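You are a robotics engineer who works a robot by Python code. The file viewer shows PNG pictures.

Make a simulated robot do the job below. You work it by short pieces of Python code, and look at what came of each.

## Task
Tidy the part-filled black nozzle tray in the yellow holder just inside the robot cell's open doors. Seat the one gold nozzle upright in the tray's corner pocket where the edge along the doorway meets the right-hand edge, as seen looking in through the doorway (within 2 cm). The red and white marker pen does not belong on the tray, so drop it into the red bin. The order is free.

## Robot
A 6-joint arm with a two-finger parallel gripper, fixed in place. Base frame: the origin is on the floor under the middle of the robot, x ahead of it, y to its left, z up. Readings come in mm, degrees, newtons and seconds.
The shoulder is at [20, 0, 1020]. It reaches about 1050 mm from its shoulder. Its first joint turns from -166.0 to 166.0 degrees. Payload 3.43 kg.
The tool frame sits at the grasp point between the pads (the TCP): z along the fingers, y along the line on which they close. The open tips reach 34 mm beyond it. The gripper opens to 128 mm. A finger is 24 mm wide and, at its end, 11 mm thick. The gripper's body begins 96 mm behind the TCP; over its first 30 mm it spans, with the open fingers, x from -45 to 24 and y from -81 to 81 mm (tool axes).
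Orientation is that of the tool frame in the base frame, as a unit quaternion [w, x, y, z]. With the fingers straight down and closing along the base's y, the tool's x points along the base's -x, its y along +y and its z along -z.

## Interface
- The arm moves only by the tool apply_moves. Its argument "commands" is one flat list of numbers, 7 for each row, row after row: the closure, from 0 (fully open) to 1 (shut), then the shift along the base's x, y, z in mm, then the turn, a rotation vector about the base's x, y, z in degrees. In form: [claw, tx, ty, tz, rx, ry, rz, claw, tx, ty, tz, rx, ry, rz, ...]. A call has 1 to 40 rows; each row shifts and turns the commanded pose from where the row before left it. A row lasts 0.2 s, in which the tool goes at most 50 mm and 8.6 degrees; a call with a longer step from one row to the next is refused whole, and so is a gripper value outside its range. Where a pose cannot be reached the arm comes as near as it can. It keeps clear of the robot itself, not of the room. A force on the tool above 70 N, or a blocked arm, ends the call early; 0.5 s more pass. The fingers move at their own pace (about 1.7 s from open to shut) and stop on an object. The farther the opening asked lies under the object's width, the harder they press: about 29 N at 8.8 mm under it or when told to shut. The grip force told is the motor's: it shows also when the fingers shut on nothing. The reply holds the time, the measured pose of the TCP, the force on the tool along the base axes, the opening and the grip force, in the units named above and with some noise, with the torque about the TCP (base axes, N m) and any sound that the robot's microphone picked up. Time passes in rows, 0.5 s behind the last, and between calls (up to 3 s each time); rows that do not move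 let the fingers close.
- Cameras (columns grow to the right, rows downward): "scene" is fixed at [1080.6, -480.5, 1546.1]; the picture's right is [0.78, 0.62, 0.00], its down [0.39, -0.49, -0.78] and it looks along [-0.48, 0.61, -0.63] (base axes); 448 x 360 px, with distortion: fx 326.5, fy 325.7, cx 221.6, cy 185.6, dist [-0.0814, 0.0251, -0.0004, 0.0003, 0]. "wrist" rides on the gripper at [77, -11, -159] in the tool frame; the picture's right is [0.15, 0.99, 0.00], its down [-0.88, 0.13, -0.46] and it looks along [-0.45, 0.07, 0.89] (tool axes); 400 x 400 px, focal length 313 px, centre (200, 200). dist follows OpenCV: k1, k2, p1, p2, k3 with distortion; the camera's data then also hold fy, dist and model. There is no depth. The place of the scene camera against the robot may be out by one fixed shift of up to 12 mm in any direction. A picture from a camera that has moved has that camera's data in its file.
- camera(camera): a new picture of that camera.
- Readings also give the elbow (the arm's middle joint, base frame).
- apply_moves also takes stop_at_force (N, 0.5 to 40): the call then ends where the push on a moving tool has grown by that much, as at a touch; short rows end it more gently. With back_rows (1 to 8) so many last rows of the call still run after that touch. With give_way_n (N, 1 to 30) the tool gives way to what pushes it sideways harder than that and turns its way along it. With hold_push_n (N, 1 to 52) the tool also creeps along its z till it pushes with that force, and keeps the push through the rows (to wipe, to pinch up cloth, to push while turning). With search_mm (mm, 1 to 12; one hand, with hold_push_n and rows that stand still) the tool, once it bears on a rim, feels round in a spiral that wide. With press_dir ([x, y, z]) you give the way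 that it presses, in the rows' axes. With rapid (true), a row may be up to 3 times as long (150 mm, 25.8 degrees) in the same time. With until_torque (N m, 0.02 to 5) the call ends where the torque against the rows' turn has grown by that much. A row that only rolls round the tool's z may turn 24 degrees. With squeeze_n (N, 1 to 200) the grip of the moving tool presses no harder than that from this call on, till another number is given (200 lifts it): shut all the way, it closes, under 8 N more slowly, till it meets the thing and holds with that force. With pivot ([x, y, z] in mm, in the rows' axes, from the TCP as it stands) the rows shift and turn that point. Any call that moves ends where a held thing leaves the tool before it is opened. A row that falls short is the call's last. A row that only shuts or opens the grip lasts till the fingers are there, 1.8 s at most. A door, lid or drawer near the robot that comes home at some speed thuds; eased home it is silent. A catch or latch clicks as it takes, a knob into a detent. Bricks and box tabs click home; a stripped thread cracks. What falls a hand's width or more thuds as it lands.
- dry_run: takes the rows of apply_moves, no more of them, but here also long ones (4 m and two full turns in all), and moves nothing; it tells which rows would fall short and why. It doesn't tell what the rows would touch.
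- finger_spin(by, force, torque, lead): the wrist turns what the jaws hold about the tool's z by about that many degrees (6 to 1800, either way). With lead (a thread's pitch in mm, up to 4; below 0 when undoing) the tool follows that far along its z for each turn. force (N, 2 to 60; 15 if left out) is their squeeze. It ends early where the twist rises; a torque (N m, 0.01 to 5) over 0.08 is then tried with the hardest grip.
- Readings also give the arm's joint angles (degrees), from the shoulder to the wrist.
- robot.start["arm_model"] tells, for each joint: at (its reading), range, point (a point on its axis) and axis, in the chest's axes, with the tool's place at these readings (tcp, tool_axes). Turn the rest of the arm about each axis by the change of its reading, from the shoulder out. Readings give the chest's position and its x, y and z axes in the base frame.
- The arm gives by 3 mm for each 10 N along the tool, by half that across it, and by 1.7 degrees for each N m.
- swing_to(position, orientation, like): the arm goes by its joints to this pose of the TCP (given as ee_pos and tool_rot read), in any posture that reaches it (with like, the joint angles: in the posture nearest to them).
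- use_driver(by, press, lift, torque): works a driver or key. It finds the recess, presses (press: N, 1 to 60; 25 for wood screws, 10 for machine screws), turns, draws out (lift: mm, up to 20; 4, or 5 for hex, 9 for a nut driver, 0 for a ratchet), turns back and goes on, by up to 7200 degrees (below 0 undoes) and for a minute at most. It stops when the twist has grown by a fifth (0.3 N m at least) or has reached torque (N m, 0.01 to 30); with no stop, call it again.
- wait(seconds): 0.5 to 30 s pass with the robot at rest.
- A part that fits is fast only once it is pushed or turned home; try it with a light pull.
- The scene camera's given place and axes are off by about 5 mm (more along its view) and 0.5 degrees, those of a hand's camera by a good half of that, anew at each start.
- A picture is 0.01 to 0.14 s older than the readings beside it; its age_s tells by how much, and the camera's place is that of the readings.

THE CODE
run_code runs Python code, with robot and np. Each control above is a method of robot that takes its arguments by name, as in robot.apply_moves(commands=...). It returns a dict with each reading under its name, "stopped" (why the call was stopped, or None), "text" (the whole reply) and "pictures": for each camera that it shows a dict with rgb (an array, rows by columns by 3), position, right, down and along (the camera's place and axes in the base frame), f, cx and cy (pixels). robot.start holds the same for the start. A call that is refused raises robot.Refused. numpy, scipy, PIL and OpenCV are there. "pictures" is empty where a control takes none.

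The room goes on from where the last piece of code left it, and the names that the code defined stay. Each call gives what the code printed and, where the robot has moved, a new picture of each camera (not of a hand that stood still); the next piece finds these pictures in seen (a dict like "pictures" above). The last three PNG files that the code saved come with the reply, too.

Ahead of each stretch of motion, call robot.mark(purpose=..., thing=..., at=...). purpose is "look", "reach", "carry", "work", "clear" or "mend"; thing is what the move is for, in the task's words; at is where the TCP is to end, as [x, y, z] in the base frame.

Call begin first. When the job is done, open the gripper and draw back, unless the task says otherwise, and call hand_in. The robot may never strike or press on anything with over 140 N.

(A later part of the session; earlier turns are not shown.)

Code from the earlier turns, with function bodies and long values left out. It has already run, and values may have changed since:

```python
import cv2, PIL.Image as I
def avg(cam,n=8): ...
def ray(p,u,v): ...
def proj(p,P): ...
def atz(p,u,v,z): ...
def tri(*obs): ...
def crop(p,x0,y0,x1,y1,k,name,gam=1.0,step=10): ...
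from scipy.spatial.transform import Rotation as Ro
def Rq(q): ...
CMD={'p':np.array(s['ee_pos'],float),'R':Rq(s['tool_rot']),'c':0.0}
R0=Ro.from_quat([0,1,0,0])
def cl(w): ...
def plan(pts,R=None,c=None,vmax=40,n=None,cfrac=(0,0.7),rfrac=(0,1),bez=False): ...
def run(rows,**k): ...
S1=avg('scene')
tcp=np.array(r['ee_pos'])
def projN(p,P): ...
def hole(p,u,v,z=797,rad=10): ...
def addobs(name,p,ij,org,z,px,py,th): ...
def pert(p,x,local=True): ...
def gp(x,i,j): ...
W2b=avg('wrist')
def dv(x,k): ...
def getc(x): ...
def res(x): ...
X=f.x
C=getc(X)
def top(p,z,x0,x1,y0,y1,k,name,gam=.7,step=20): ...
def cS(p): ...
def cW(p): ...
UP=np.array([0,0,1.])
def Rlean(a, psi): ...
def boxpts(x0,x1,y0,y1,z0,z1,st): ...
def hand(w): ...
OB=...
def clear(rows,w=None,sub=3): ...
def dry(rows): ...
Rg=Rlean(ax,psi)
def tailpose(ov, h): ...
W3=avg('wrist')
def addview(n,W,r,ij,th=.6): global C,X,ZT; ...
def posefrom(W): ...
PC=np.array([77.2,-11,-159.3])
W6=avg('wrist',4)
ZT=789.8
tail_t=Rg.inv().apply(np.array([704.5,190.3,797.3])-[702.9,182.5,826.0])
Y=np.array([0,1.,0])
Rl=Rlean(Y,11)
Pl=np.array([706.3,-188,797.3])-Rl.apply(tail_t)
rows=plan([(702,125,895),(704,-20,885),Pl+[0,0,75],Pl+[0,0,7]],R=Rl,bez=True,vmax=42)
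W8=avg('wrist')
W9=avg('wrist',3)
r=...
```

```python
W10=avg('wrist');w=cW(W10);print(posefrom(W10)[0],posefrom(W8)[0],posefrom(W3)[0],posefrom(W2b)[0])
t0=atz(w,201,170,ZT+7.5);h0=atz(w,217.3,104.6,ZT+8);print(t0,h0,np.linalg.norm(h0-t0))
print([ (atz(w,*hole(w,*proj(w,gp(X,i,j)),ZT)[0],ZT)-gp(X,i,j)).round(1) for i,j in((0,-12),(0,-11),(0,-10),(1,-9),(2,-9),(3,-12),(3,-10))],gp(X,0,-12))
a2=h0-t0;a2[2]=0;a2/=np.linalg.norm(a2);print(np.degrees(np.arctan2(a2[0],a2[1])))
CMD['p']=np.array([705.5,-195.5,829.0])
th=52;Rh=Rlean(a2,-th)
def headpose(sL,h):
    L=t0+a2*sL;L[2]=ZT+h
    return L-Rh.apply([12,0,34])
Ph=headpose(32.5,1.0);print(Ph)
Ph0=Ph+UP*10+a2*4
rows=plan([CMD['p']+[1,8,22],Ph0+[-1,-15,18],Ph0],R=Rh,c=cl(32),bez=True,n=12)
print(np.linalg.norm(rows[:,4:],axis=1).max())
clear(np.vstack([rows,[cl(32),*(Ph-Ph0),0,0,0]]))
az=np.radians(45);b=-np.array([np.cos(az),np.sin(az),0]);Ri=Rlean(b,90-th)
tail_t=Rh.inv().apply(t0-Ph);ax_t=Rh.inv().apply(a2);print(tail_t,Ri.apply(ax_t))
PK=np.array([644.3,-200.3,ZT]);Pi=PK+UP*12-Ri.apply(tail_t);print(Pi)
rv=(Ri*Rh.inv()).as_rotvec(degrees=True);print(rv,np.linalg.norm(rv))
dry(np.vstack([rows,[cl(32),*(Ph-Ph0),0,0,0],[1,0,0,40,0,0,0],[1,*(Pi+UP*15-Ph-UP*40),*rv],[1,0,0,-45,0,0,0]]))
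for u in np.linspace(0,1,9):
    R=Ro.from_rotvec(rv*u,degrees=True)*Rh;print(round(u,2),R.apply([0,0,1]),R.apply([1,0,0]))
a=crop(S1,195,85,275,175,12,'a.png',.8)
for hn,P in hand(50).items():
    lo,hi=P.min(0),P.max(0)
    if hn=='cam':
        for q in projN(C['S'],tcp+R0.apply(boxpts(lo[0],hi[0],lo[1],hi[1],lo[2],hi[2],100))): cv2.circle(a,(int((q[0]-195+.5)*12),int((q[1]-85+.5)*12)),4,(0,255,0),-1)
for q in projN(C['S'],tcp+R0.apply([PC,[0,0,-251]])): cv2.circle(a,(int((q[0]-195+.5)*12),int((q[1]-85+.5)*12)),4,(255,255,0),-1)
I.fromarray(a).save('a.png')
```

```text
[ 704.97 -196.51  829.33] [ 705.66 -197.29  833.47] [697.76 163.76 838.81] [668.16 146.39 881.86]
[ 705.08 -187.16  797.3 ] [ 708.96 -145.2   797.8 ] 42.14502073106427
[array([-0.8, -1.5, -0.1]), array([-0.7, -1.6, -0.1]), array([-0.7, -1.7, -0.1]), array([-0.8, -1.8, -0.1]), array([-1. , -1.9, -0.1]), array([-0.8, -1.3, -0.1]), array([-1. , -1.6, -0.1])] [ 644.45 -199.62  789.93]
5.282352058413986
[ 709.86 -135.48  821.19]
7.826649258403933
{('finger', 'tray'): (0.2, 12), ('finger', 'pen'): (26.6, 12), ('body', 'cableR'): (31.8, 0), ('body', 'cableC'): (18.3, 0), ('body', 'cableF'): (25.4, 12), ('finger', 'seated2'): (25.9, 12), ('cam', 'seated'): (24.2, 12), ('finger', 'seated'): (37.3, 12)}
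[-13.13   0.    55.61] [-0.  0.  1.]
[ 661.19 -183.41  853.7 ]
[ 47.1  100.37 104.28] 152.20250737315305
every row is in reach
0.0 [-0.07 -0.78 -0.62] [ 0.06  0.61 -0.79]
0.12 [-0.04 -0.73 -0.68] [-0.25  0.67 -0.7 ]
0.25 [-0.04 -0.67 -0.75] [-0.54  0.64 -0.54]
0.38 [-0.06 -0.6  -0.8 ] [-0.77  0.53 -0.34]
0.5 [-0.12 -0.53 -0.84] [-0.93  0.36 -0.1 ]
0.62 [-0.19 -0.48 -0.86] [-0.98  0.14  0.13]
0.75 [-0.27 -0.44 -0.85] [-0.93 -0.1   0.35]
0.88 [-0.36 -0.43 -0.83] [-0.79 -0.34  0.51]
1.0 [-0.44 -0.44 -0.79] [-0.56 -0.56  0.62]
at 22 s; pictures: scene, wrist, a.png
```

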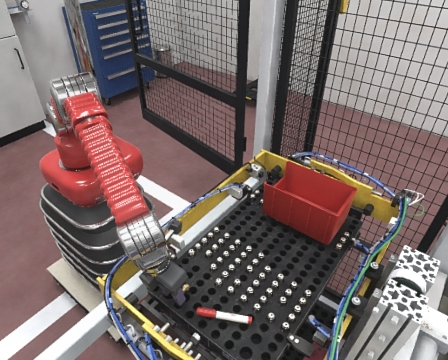

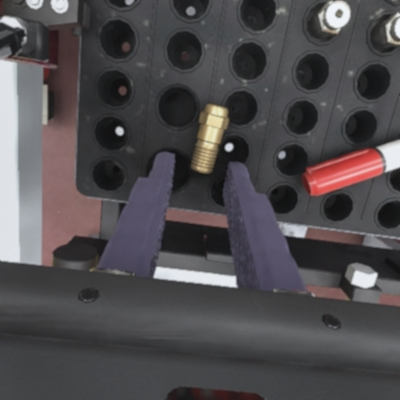

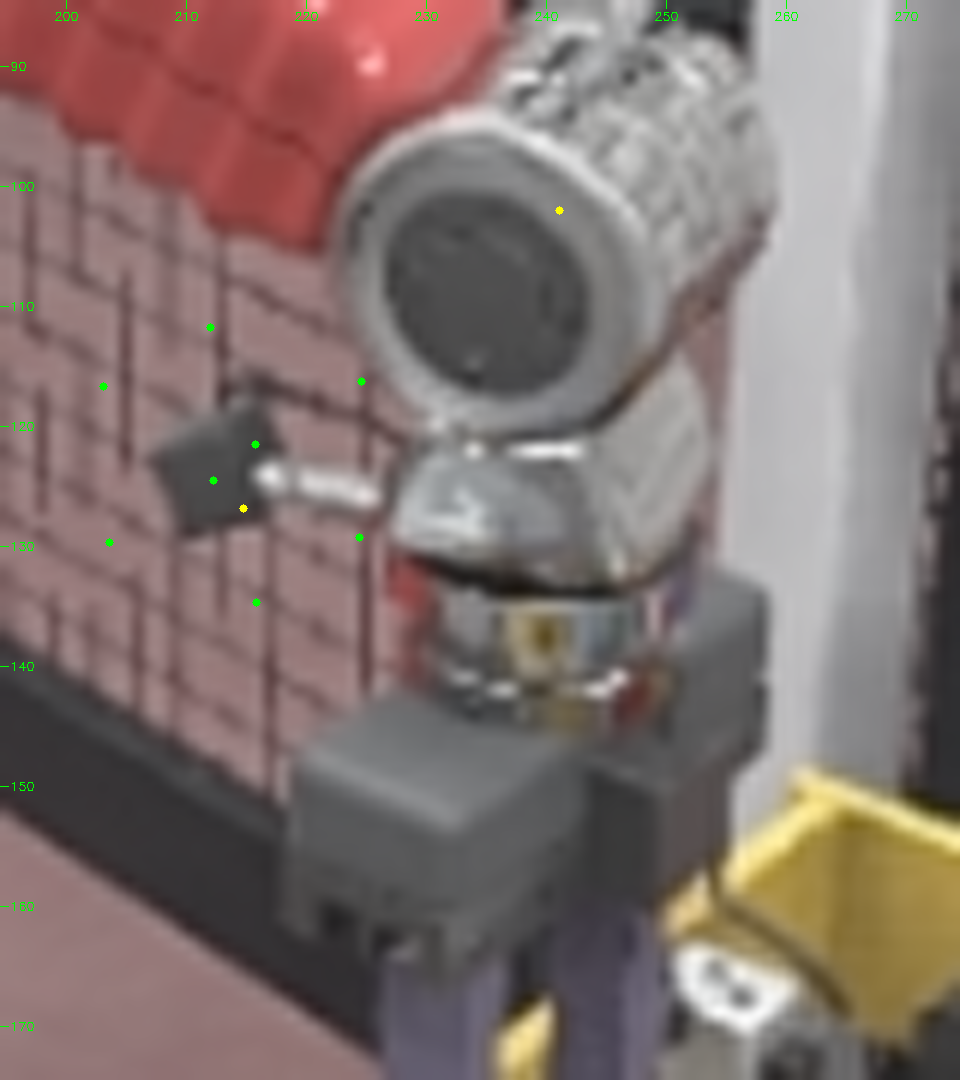

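```python
robot.mark(purpose="mend",thing="gold nozzle",at=[float(v) for v in Ph])
rows=plan([CMD['p']+[1,8,28],Ph0+[-1,-12,24],Ph0],R=Rh,c=cl(32),bez=True,n=12)
clear(rows)
r11=run(rows)
W11=avg('wrist');S11=avg('scene',4)
w=cW(W11);a=crop(W11,130,100,270,240,8,'a.png',.7)
for q in projN(w,[t0,t0+a2*32,h0]): cv2.circle(a,(int((q[0]-130+.5)*8),int((q[1]-100+.5)*8)),4,(0,255,0),-1)
I.fromarray(a).save('a.png')
crop(S11,140,190,280,320,8,'b.png',.7)
print(posefrom(W11)[0],[ (atz(w,*hole(w,*proj(w,gp(X,i,j)),ZT)[0],ZT)-gp(X,i,j)).round(1) for i,j in((0,-12),(0,-11),(0,-10),(3,-12),(3,-10))])
```

```text
{('finger', 'tray'): (3.3, 0), ('finger', 'pen'): (27.4, 11), ('body', 'cableR'): (31.8, 0), ('body', 'cableC'): (18.3, 0), ('body', 'cableF'): (26.1, 8), ('finger', 'seated2'): (31.0, 11), ('cam', 'seated'): (34.2, 11)}
time_s: 24.6
ee_pos: [709.7, -130.8, 830.3]
tool_rot: [0.294, 0.664, 0.606, -0.325]
force: [0.0, -0.8, -0.3]
torque: [0.01, 0.0, -0.01]
grip_width: 31.2
grip_force: 0.0
joint angles: [-5.3, 58.9, 0.0, 67.0, -52.9, 75.9, 124.7]
elbow: [378.3, 34.5, 1191.9]
joints allow a turn about the tool's z of: [40.0, -290.0]
chest position: [0.9, -0.4, 1017.9]
chest axes: [[1.0, 0.0, -0.0005], [0.0, 1.0, 0.0], [0.0005, 0.0, 1.0]]
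cmd [ 710.2 -131.5  831.2]
[ 710.19 -130.76  831.35] [array([-0.2, -2.3, -0.1]), array([-0.5, -2.8, -0.1]), array([-0.5, -3.1, -0.1]), array([ 0.4, -3.1, -0.1]), array([ 0.6, -3.2, -0.1])]
at 25 s; pictures: scene, wrist, a.png, b.png
```

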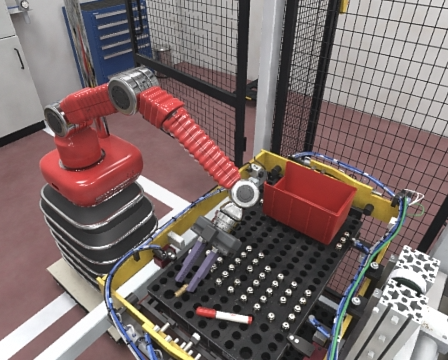

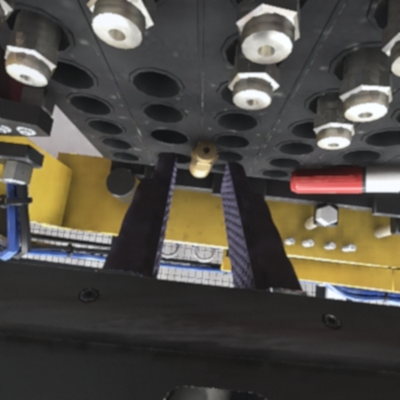

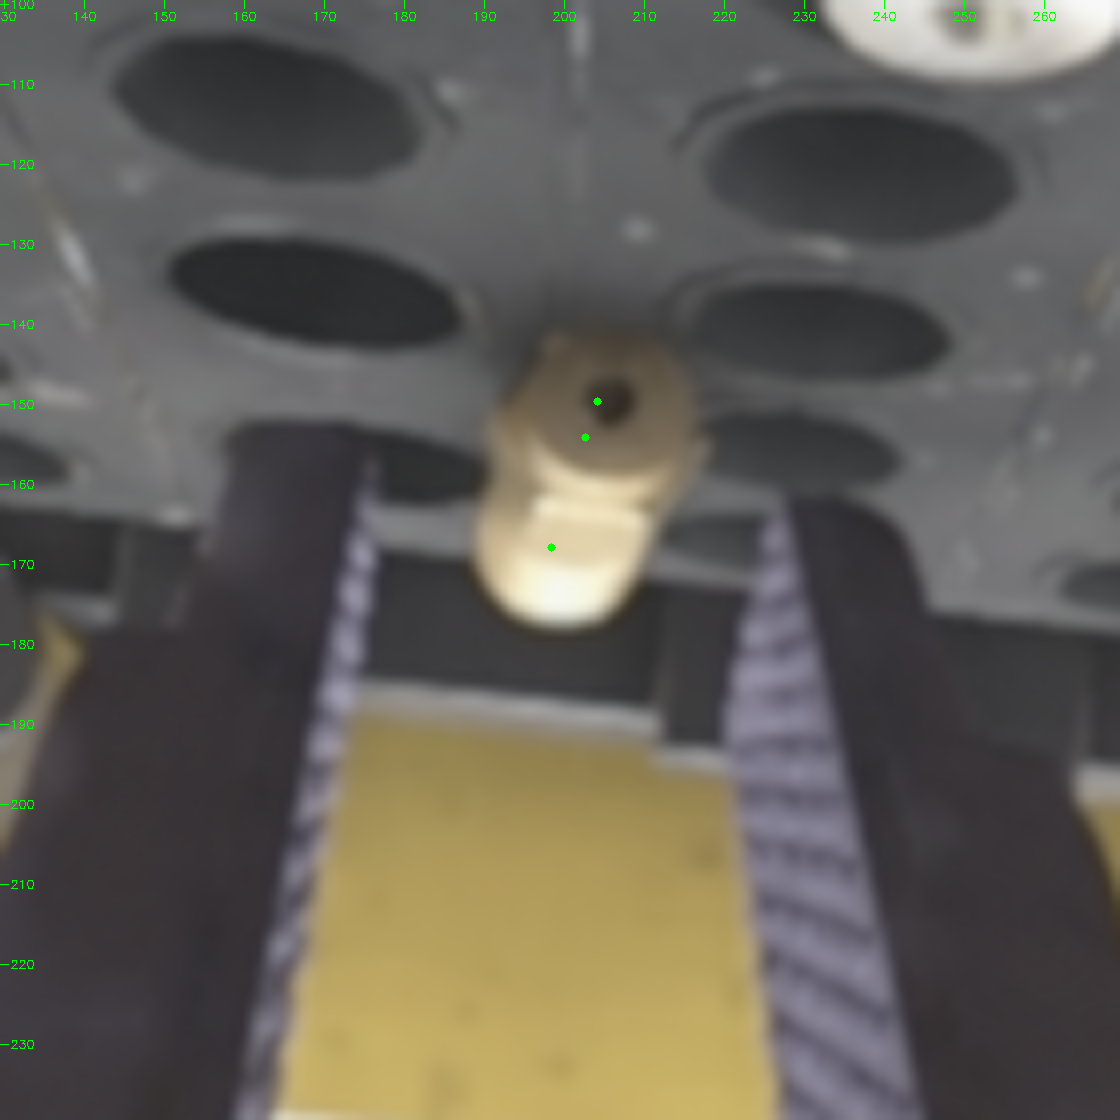

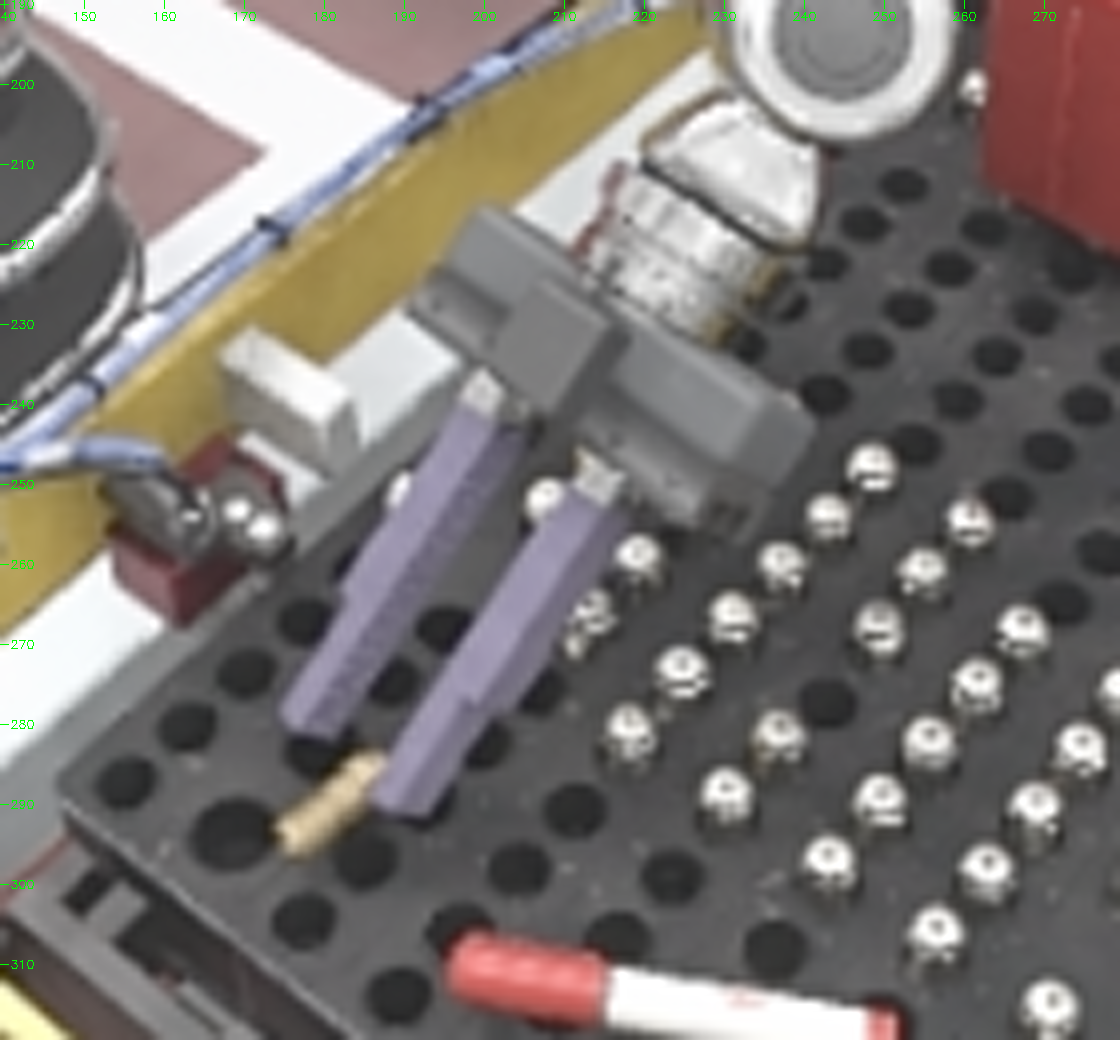

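```python
Ph=headpose(32.0,0.3)+[1.2,0,0]
r12=run(plan([Ph],n=4),stop_at_force=2.5)
W12=avg('wrist',4);crop(W12,140,110,270,240,6,'a.png',.7);print(posefrom(W12)[0])
r13=run([[1,0,0,0.5 if r12['stopped'] else 0,0,0,0]]+[[1,0,0,0,0,0,0]]*3)
W13=avg('wrist');S13=avg('scene');crop(W13,140,110,270,240,6,'b.png',.7);print(posefrom(W13)[0])
crop(S13,155,255,225,315,14,'c.png',.7,5)
```

```text
time_s: 25.7
ee_pos: [711.1, -134.9, 820.9]
tool_rot: [0.294, 0.663, 0.607, -0.324]
force: [-0.3, 0.6, 0.7]
torque: [0.01, 0.02, -0.03]
grip_width: 31.2
grip_force: 0.1
joint angles: [-4.9, 60.0, 0.0, 66.6, -53.2, 75.2, 125.0]
elbow: [381.9, 31.5, 1187.2]
joints allow a turn about the tool's z of: [40.0, -290.0]
chest position: [1.0, -0.4, 1017.9]
chest axes: [[1.0, 0.0, -0.0005], [0.0, 1.0, 0.0], [0.0005, 0.0, 1.0]]
cmd [ 711.  -136.   820.5]
[ 709.67 -135.81  821.32]
time_s: 27.3
ee_pos: [711.4, -134.9, 820.5]
tool_rot: [0.293, 0.664, 0.607, -0.324]
force: [-0.4, 0.3, -0.6]
mean force: [-0.23, 0.05, 0.33]
torque: [-0.04, 0.01, 0.03]
grip_width: 16.9
grip_force: 28.9
joint angles: [-4.9, 60.1, 0.0, 66.5, -53.2, 75.3, 124.9]
elbow: [384.5, 30.4, 1186.6]
joints allow a turn about the tool's z of: [40.0, -290.0]
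chest position: [0.9, -0.4, 1017.9]
chest axes: [[1.0, 0.0, -0.0005], [0.0, 1.0, 0.0], [0.0005, 0.0, 1.0]]
cmd [ 711.  -136.   820.5]
[ 710.03 -135.71  821.04]
at 27 s; pictures: scene, wrist, a.png, b.png, c.png
```

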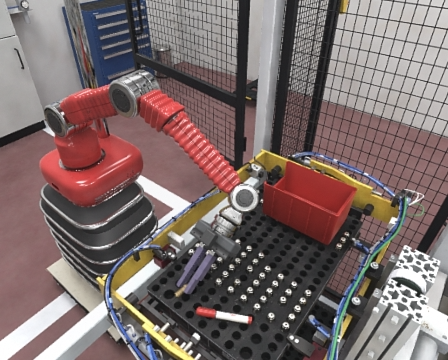

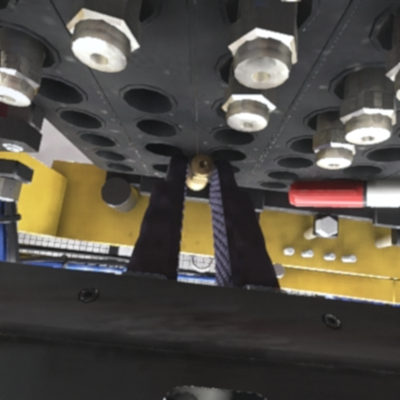

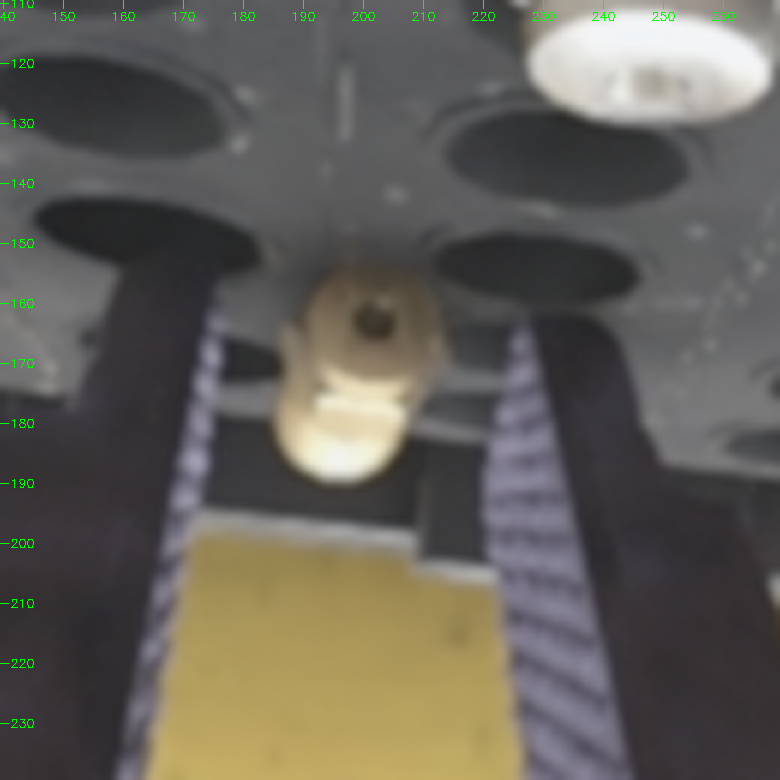

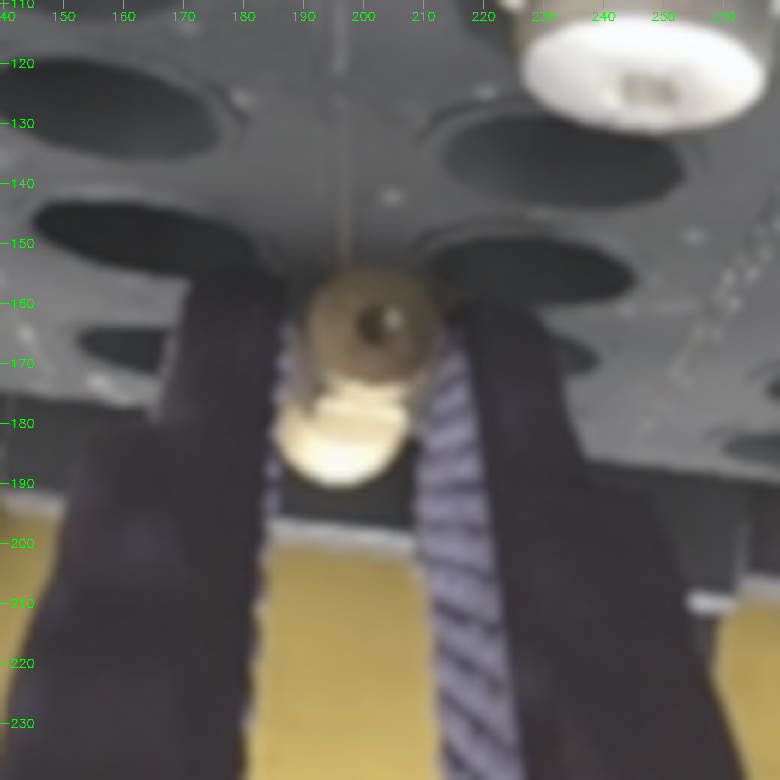

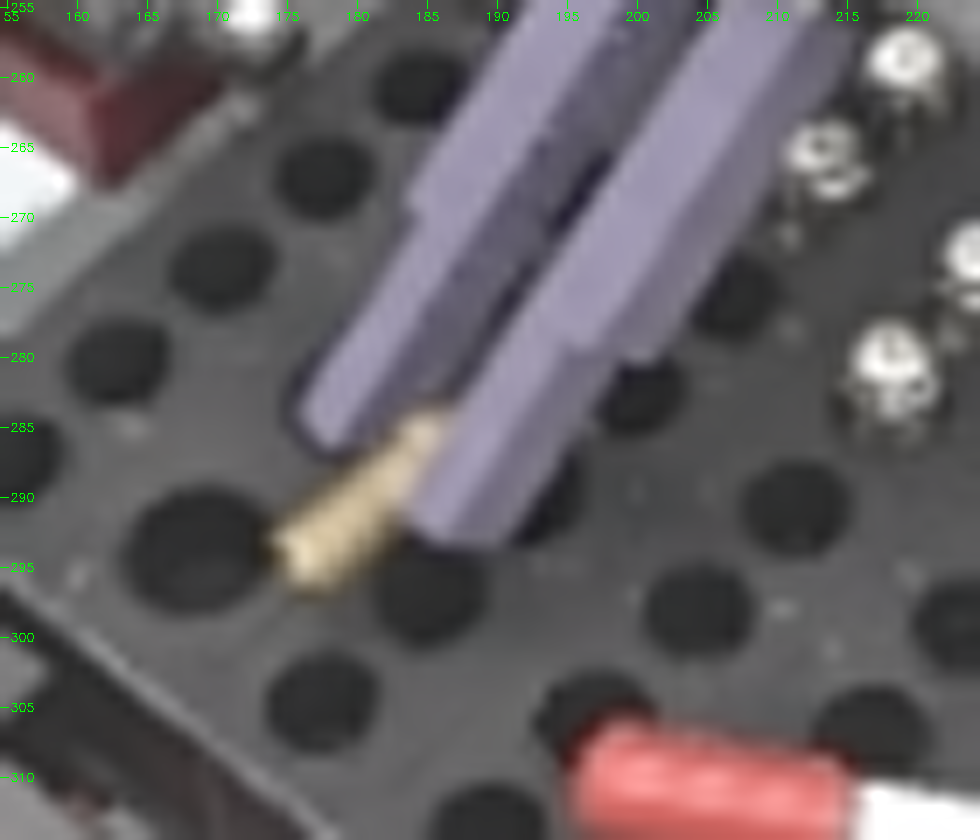

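```python
pg,Rg2=posefrom(W13)
tail_t=Rg2.inv().apply(t0+[0.3,0,0]-pg);ax_t=Rg2.inv().apply(a2+[0,0,.015]);tail_t[1]=-0.7;print(tail_t,ax_t,Ri.apply(ax_t))
_hand=hand
def hand(w):
    H=_hand(w);H['noz']=np.array([tail_t+ax_t*s_+8*(np.cos(t)*np.array([0,1,0])+np.sin(t)*np.cross(ax_t,[0,1,0])) for s_ in(0,20,42) for t in np.linspace(0,6.28,12)]);return H
Pi=PK+UP*10-Ri.apply(tail_t);print(Pi)
rows=plan([CMD['p']+[0,0,75],Pi+[25,15,45],Pi+[3,3,28],Pi],R=Ri,bez=True,n=27)
# even turning pace with soft ends
wt=np.array([0,0,.2,.55,.85]+[1]*18+[.85,.6,.35,.1]);rv=(Ri*CMD['R'].inv()).as_rotvec(degrees=True)
rows[:,4:]=np.outer(wt/wt.sum(),rv);print(np.linalg.norm(rows[:,4:],axis=1).max())
clear(rows,w=17);dry(rows)
```

```text
[-13.13  -0.7   55.31] [ 0.6  0.  -0.8] [0.01 0.01 1.  ]
[ 660.57 -183.04  851.47]
7.079186389448978
{('finger', 'seated'): (37.6, 0), ('finger', 'seated2'): (28.4, 0), ('finger', 'tray'): (0.0, 0), ('finger', 'pen'): (32.9, 0), ('body', 'cableF'): (21.5, 5), ('cam', 'seated'): (23.6, 0), ('noz', 'tray'): (0.0, 0), ('cam', 'cableF'): (34.5, 7), ('noz', 'clampR'): (35.0, 17), ('finger', 'clampR'): (14.2, 21), ('noz', 'cableC'): (22.5, 23), ('finger', 'cableC'): (13.5, 26), ('finger', 'cableF'): (36.9, 22)}
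every row is in reach
at 27 s; pictures: scene, wrist
```

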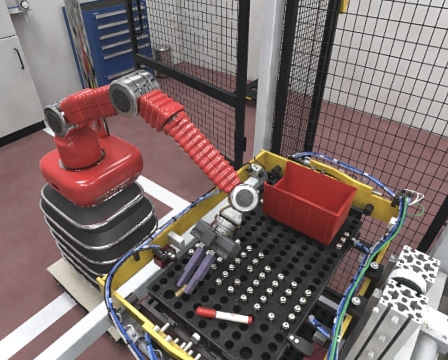

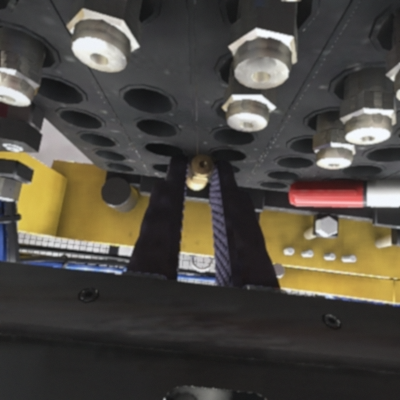

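```python
robot.mark(purpose="carry",thing="gold nozzle",at=[float(v) for v in Pi-UP*26])
r14=run(rows)
W14=avg('wrist');S14=avg('scene');w=cW(W14);p14,R14=posefrom(W14);print(p14,R14.apply(ax_t))
print([ (atz(w,*hole(w,*proj(w,gp(X,i,j)),ZT)[0],ZT)-gp(X,i,j)).round(1) for i,j in((0,-9),(0,-10),(2,-12),(3,-12),(2,-11))])
def ring(c,n,r,k=24):
    n=np.array(n,float);u=np.cross(n,[1,0.3,0.1]);u/=np.linalg.norm(u);v=np.cross(n,u)
    return np.array([c+r*(np.cos(t)*u+np.sin(t)*v) for t in np.linspace(0,2*np.pi,k,endpoint=False)])
def over(p,box,k,name,sets,gam=.7):
    a=crop(p,*box,k,name,gam)
    for P,col in sets:
        for q in projN(p,P): cv2.circle(a,(int((q[0]-box[0]+.5)*k),int((q[1]-box[1]+.5)*k)),2,col,-1)
    I.fromarray(a).save(name)
tl=p14+R14.apply(tail_t);an=R14.apply(ax_t);print(tl)
sets=[(ring(tl,an,7.3),(0,255,0)),(ring(tl+42*an,an,6.5),(0,255,255)),(ring(PK,UP,10.6),(255,0,0))]
over(w,(140,110,270,240),8,'a.png',sets);over(cS(S14),(130,245,190,305),16,'b.png',sets)
```

```text
time_s: 33.0
ee_pos: [660.9, -182.5, 851.7]
tool_rot: [-0.301, -0.361, 0.873, -0.126]
force: [0.2, -0.5, -1.1]
torque: [0.01, -0.01, 0.0]
grip_width: 16.9
grip_force: 29.0
joint angles: [5.6, 61.4, 0.0, 52.3, -28.6, 92.3, -45.0]
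elbow: [386.2, -32.5, 1175.4]
joints allow a turn about the tool's z of: [210.0, -120.0]
chest position: [1.0, -0.4, 1017.9]
chest axes: [[1.0, 0.0, -0.0006], [0.0, 1.0, 0.0], [0.0006, 0.0, 1.0]]
cmd [ 660.6 -183.   851.5]
[ 661.85 -182.97  851.25] [0.01 0.01 1.  ]
[array([ 2.3,  3.4, -0.1]), array([-2.9,  3.2, -0.1]), array([ 0.6, -1.3, -0.1]), array([-2.3, -1.1, -0.1]), array([ 4.6,  3.7, -0.1])]
[ 645.47 -200.34  799.65]
at 33 s; pictures: scene, wrist, a.png, b.png
```

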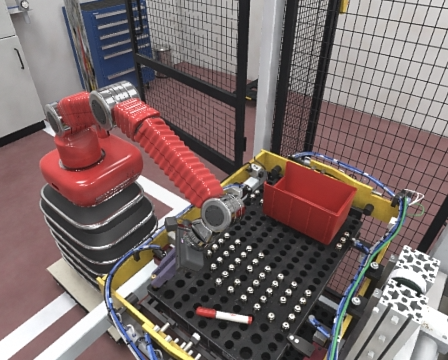

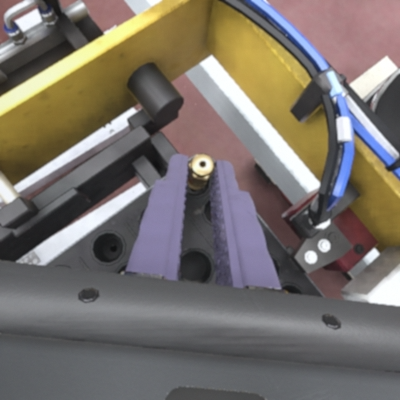

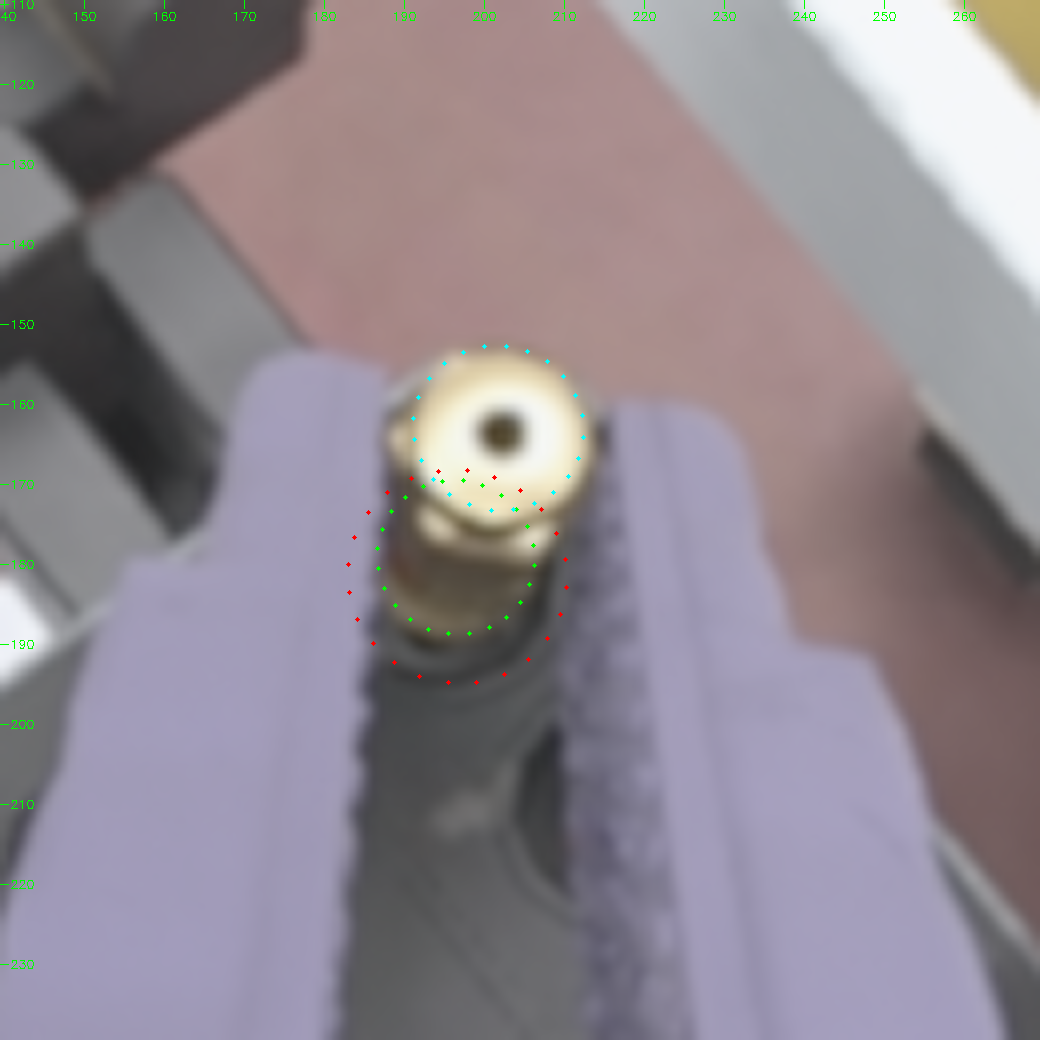

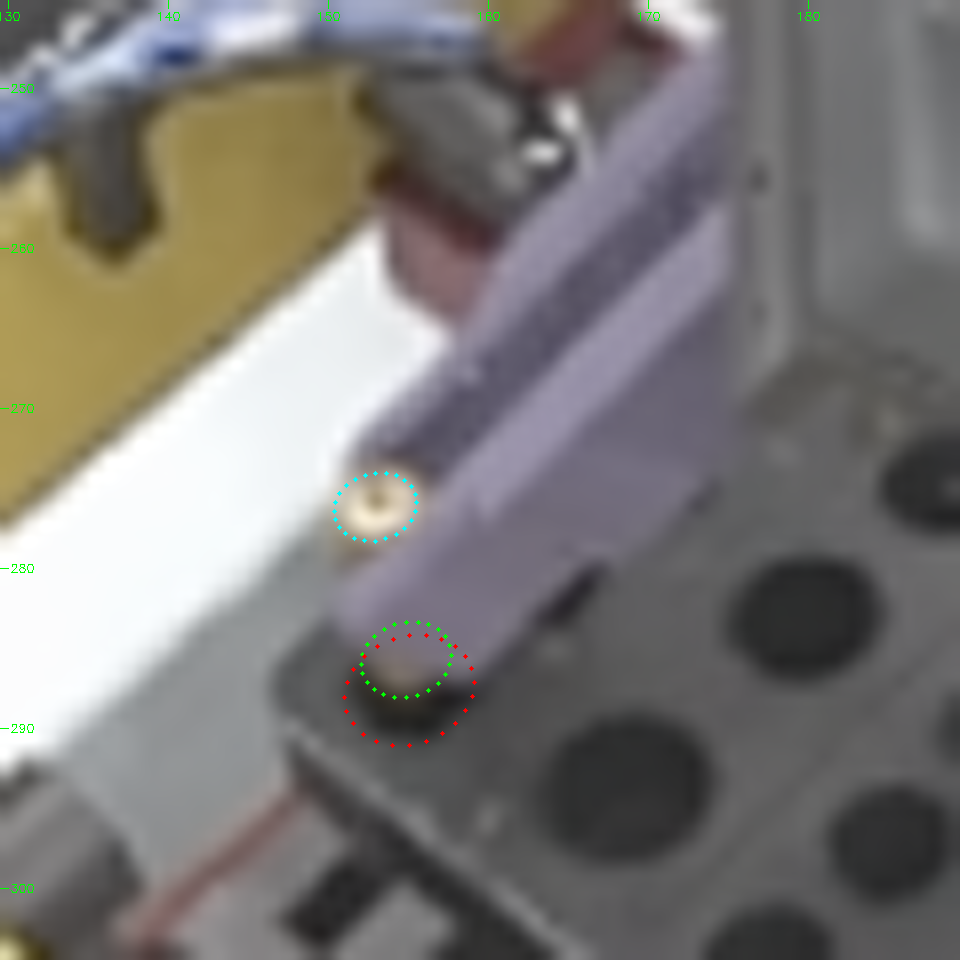

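```python
q,rad,e=hole(w,108,247,ZT);print(atz(w,*q,ZT),rad,e,gp(X,2,-12))
print(atz(w,195,191.3,ZT),atz(w,204,211,ZT))
a=top(w,ZT,610,750,-230,-110,9,'a.png',gam=.5,step=10)
for i,j in((0,-12),(0,-11),(2,-12),(0,-9)):
    c=gp(X,i,j);cv2.circle(a,(int((c[1]+230)*9),int((c[0]-610)*9)),int(10.6*9),(255,0,0),1)
I.fromarray(a).save('a.png')
print(tri((w,202.1,163.6),(cS(S14),153,275.7)),atz(w,195.7,180,tl[2]))
```

```text
[ 726.27 -200.93  789.8 ] 10.55018801379989 0.11942989928768268 [ 725.63 -199.6   789.93]
[ 650.17 -195.02  789.8 ] [ 654.19 -178.83  789.8 ]
(array([ 646.2, -199.3,  843.2]), [0.3, 0.3]) [ 646.37 -200.18  799.65]
at 33 s; pictures: a.png
```

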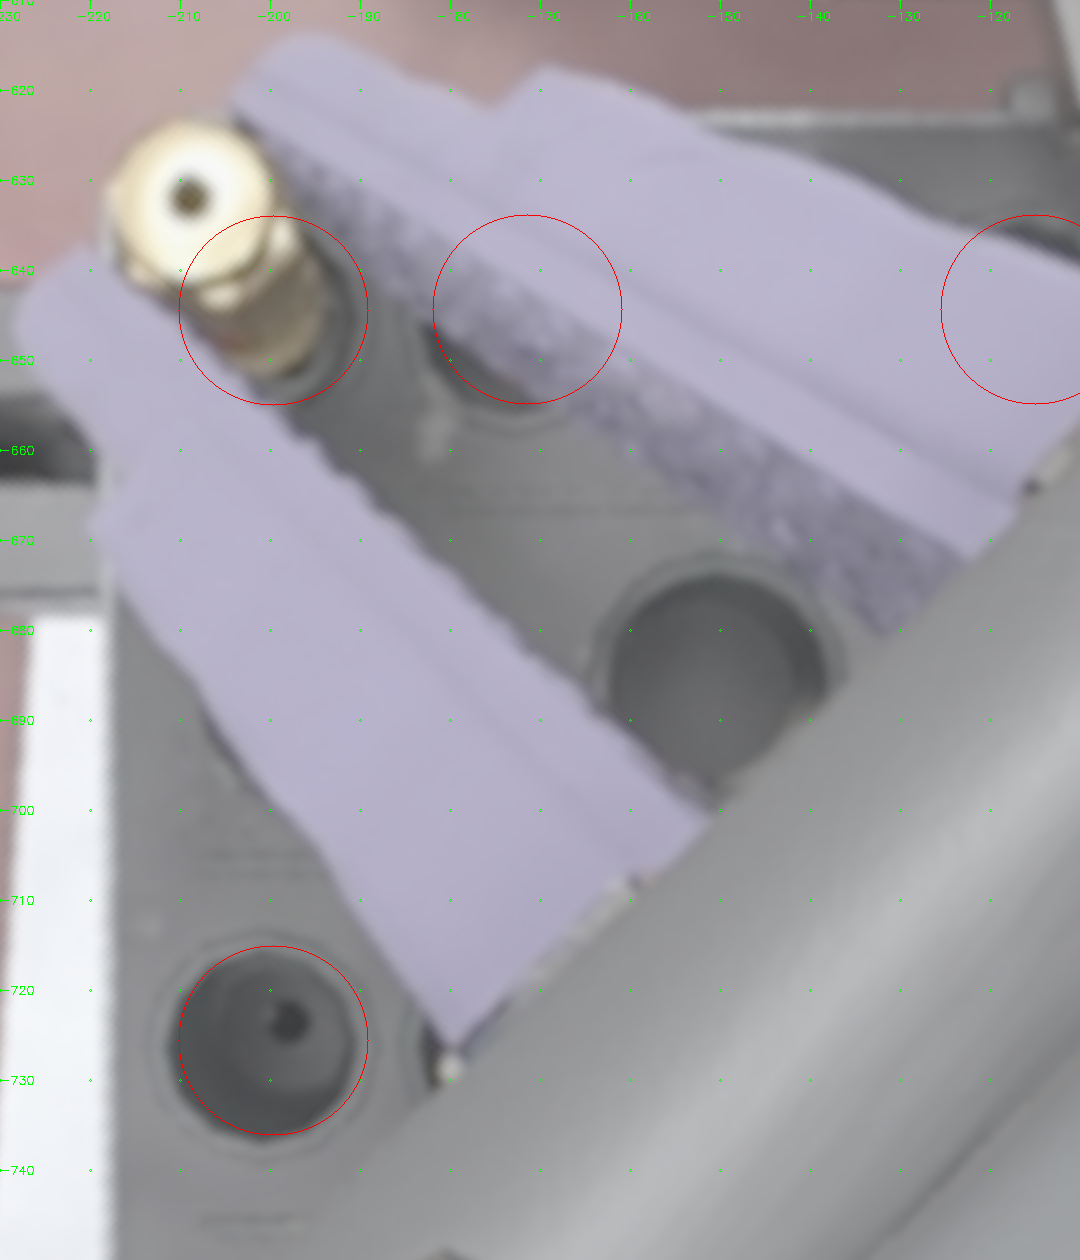

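```python
r15=run(plan([CMD['p']+[-1.2,-0.8,-5],CMD['p']+[-1.2,-0.8,-26]],n=8),stop_at_force=3)
W15=avg('wrist',4);S15=avg('scene',4);w=cW(W15);p15,R15=posefrom(W15)
tl=p15+R15.apply(tail_t);an=R15.apply(ax_t);print(tl,p15+R15.apply([-12,0,34]))
q,rad,e=hole(w,*proj(w,gp(X,2,-12)),ZT);print(atz(w,*q,ZT)-[81.2,0,0],e)
sets=[(ring(tl+42*an,an,6.5),(0,255,255)),(ring(PK,UP,10.6),(255,0,0))]
over(w,(140,110,270,240),7,'a.png',sets);over(cS(S15),(130,250,190,310),14,'b.png',sets)
```

```text
time_s: 34.5
ee_pos: [660.0, -183.5, 841.7]
tool_rot: [-0.301, -0.36, 0.874, -0.126]
force: [0.2, -0.4, -0.1]
torque: [0.02, -0.02, 0.01]
grip_width: 16.9
grip_force: 28.9
joint angles: [5.7, 61.8, 0.0, 53.0, -28.6, 91.3, -44.5]
elbow: [389.1, -37.1, 1172.7]
joints allow a turn about the tool's z of: [210.0, -120.0]
chest position: [1.0, -0.4, 1017.9]
chest axes: [[1.0, 0.0, -0.0006], [0.0, 1.0, 0.0], [0.0006, 0.0, 1.0]]
stopped in row 5: the force on the tool changed by as much as was asked; the commanded pose now lies on the row's line, as far along as the tool got
cmd [ 660.  -183.5  841.7]
[ 641.8  -201.8   789.97] [ 649.94 -192.59  807.43]
[ 642.99 -201.12  789.8 ] 0.5847528535702082
at 35 s; pictures: scene, wrist, a.png, b.png
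```

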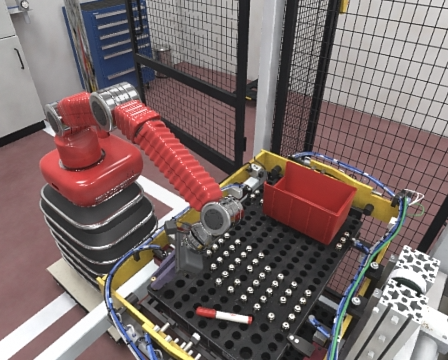

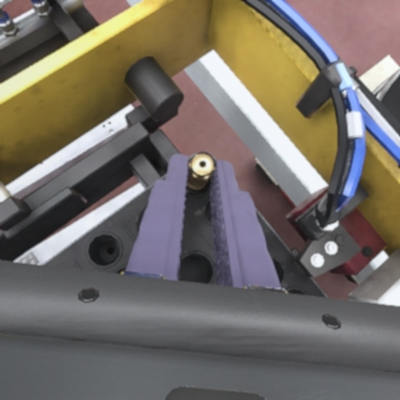

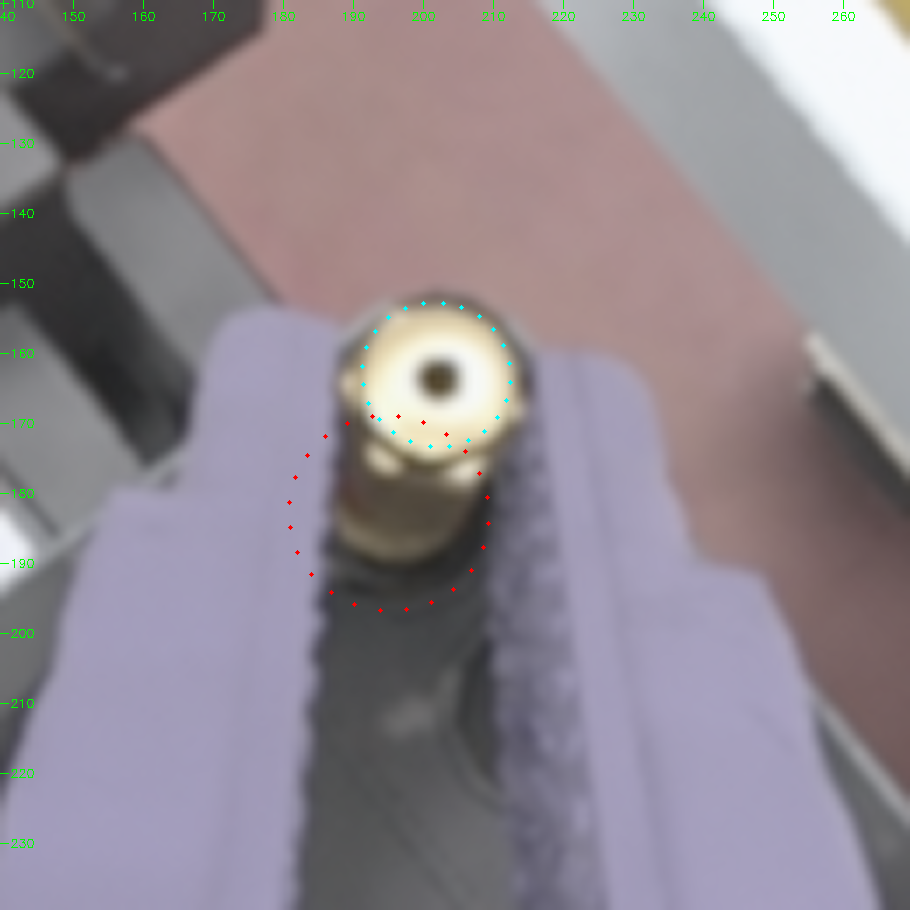

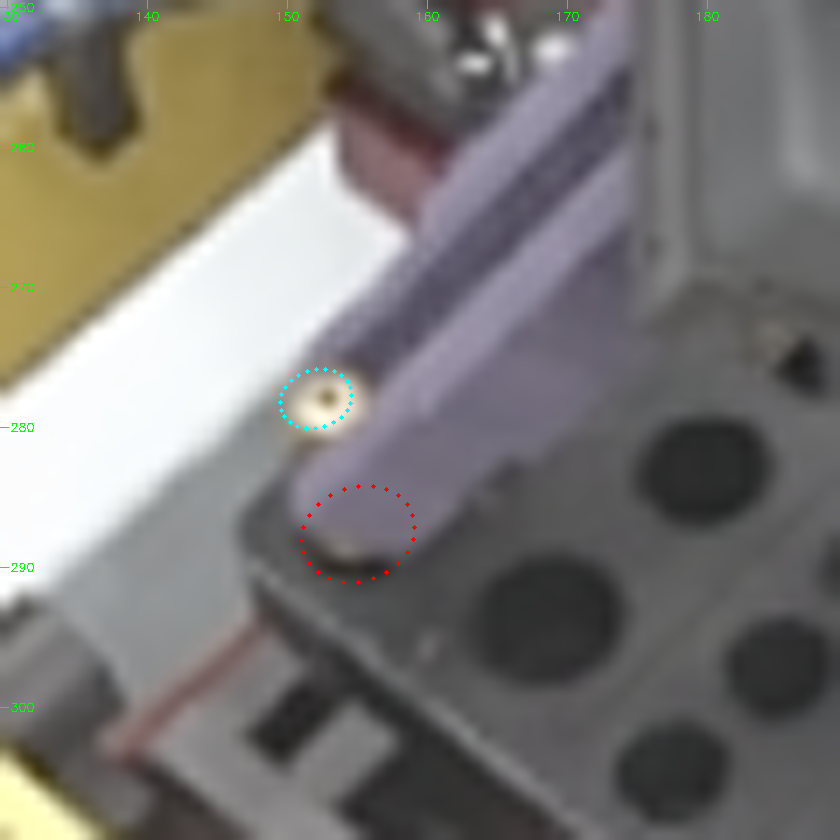

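```python
W15=avg('wrist',16);S15=avg('scene',16);w=cW(W15);print(posefrom(W15)[0])
q,rad,e=hole(w,104,249.5,ZT,10.5);h2=atz(w,*q,ZT);print(h2-[81.2,0,0],rad,e)
a=top(w,ZT,615,700,-225,-135,13,'a.png',gam=.45,step=10)
for i,j in((0,-12),(0,-11)):
    c=gp(X,i,j)+h2-gp(X,2,-12)
    for P in ring(c,UP,10.6): cv2.circle(a,(int((P[1]+225)*13),int((P[0]-615)*13)),2,(255,0,0),-1)
I.fromarray(a).save('a.png')
print(tri((w,202.1,163.6),(cS(S15),152.9,277.8)),atz(w,195.7,180,ZT))
top(cW(W10),ZT,620,700,-225,-135,13,'b.png',gam=.5,step=10)
crop(S15,140,268,170,298,32,'c.png',.55,5)
```

```text
[ 658.04 -184.34  841.59]
[ 642.98 -201.08  789.8 ] 10.59075581673936 0.551951517919451
(array([ 643.2, -200.1,  833. ]), [0.8, 0.8]) [ 642.65 -201.65  789.8 ]
at 35 s; pictures: a.png, b.png, c.png
```

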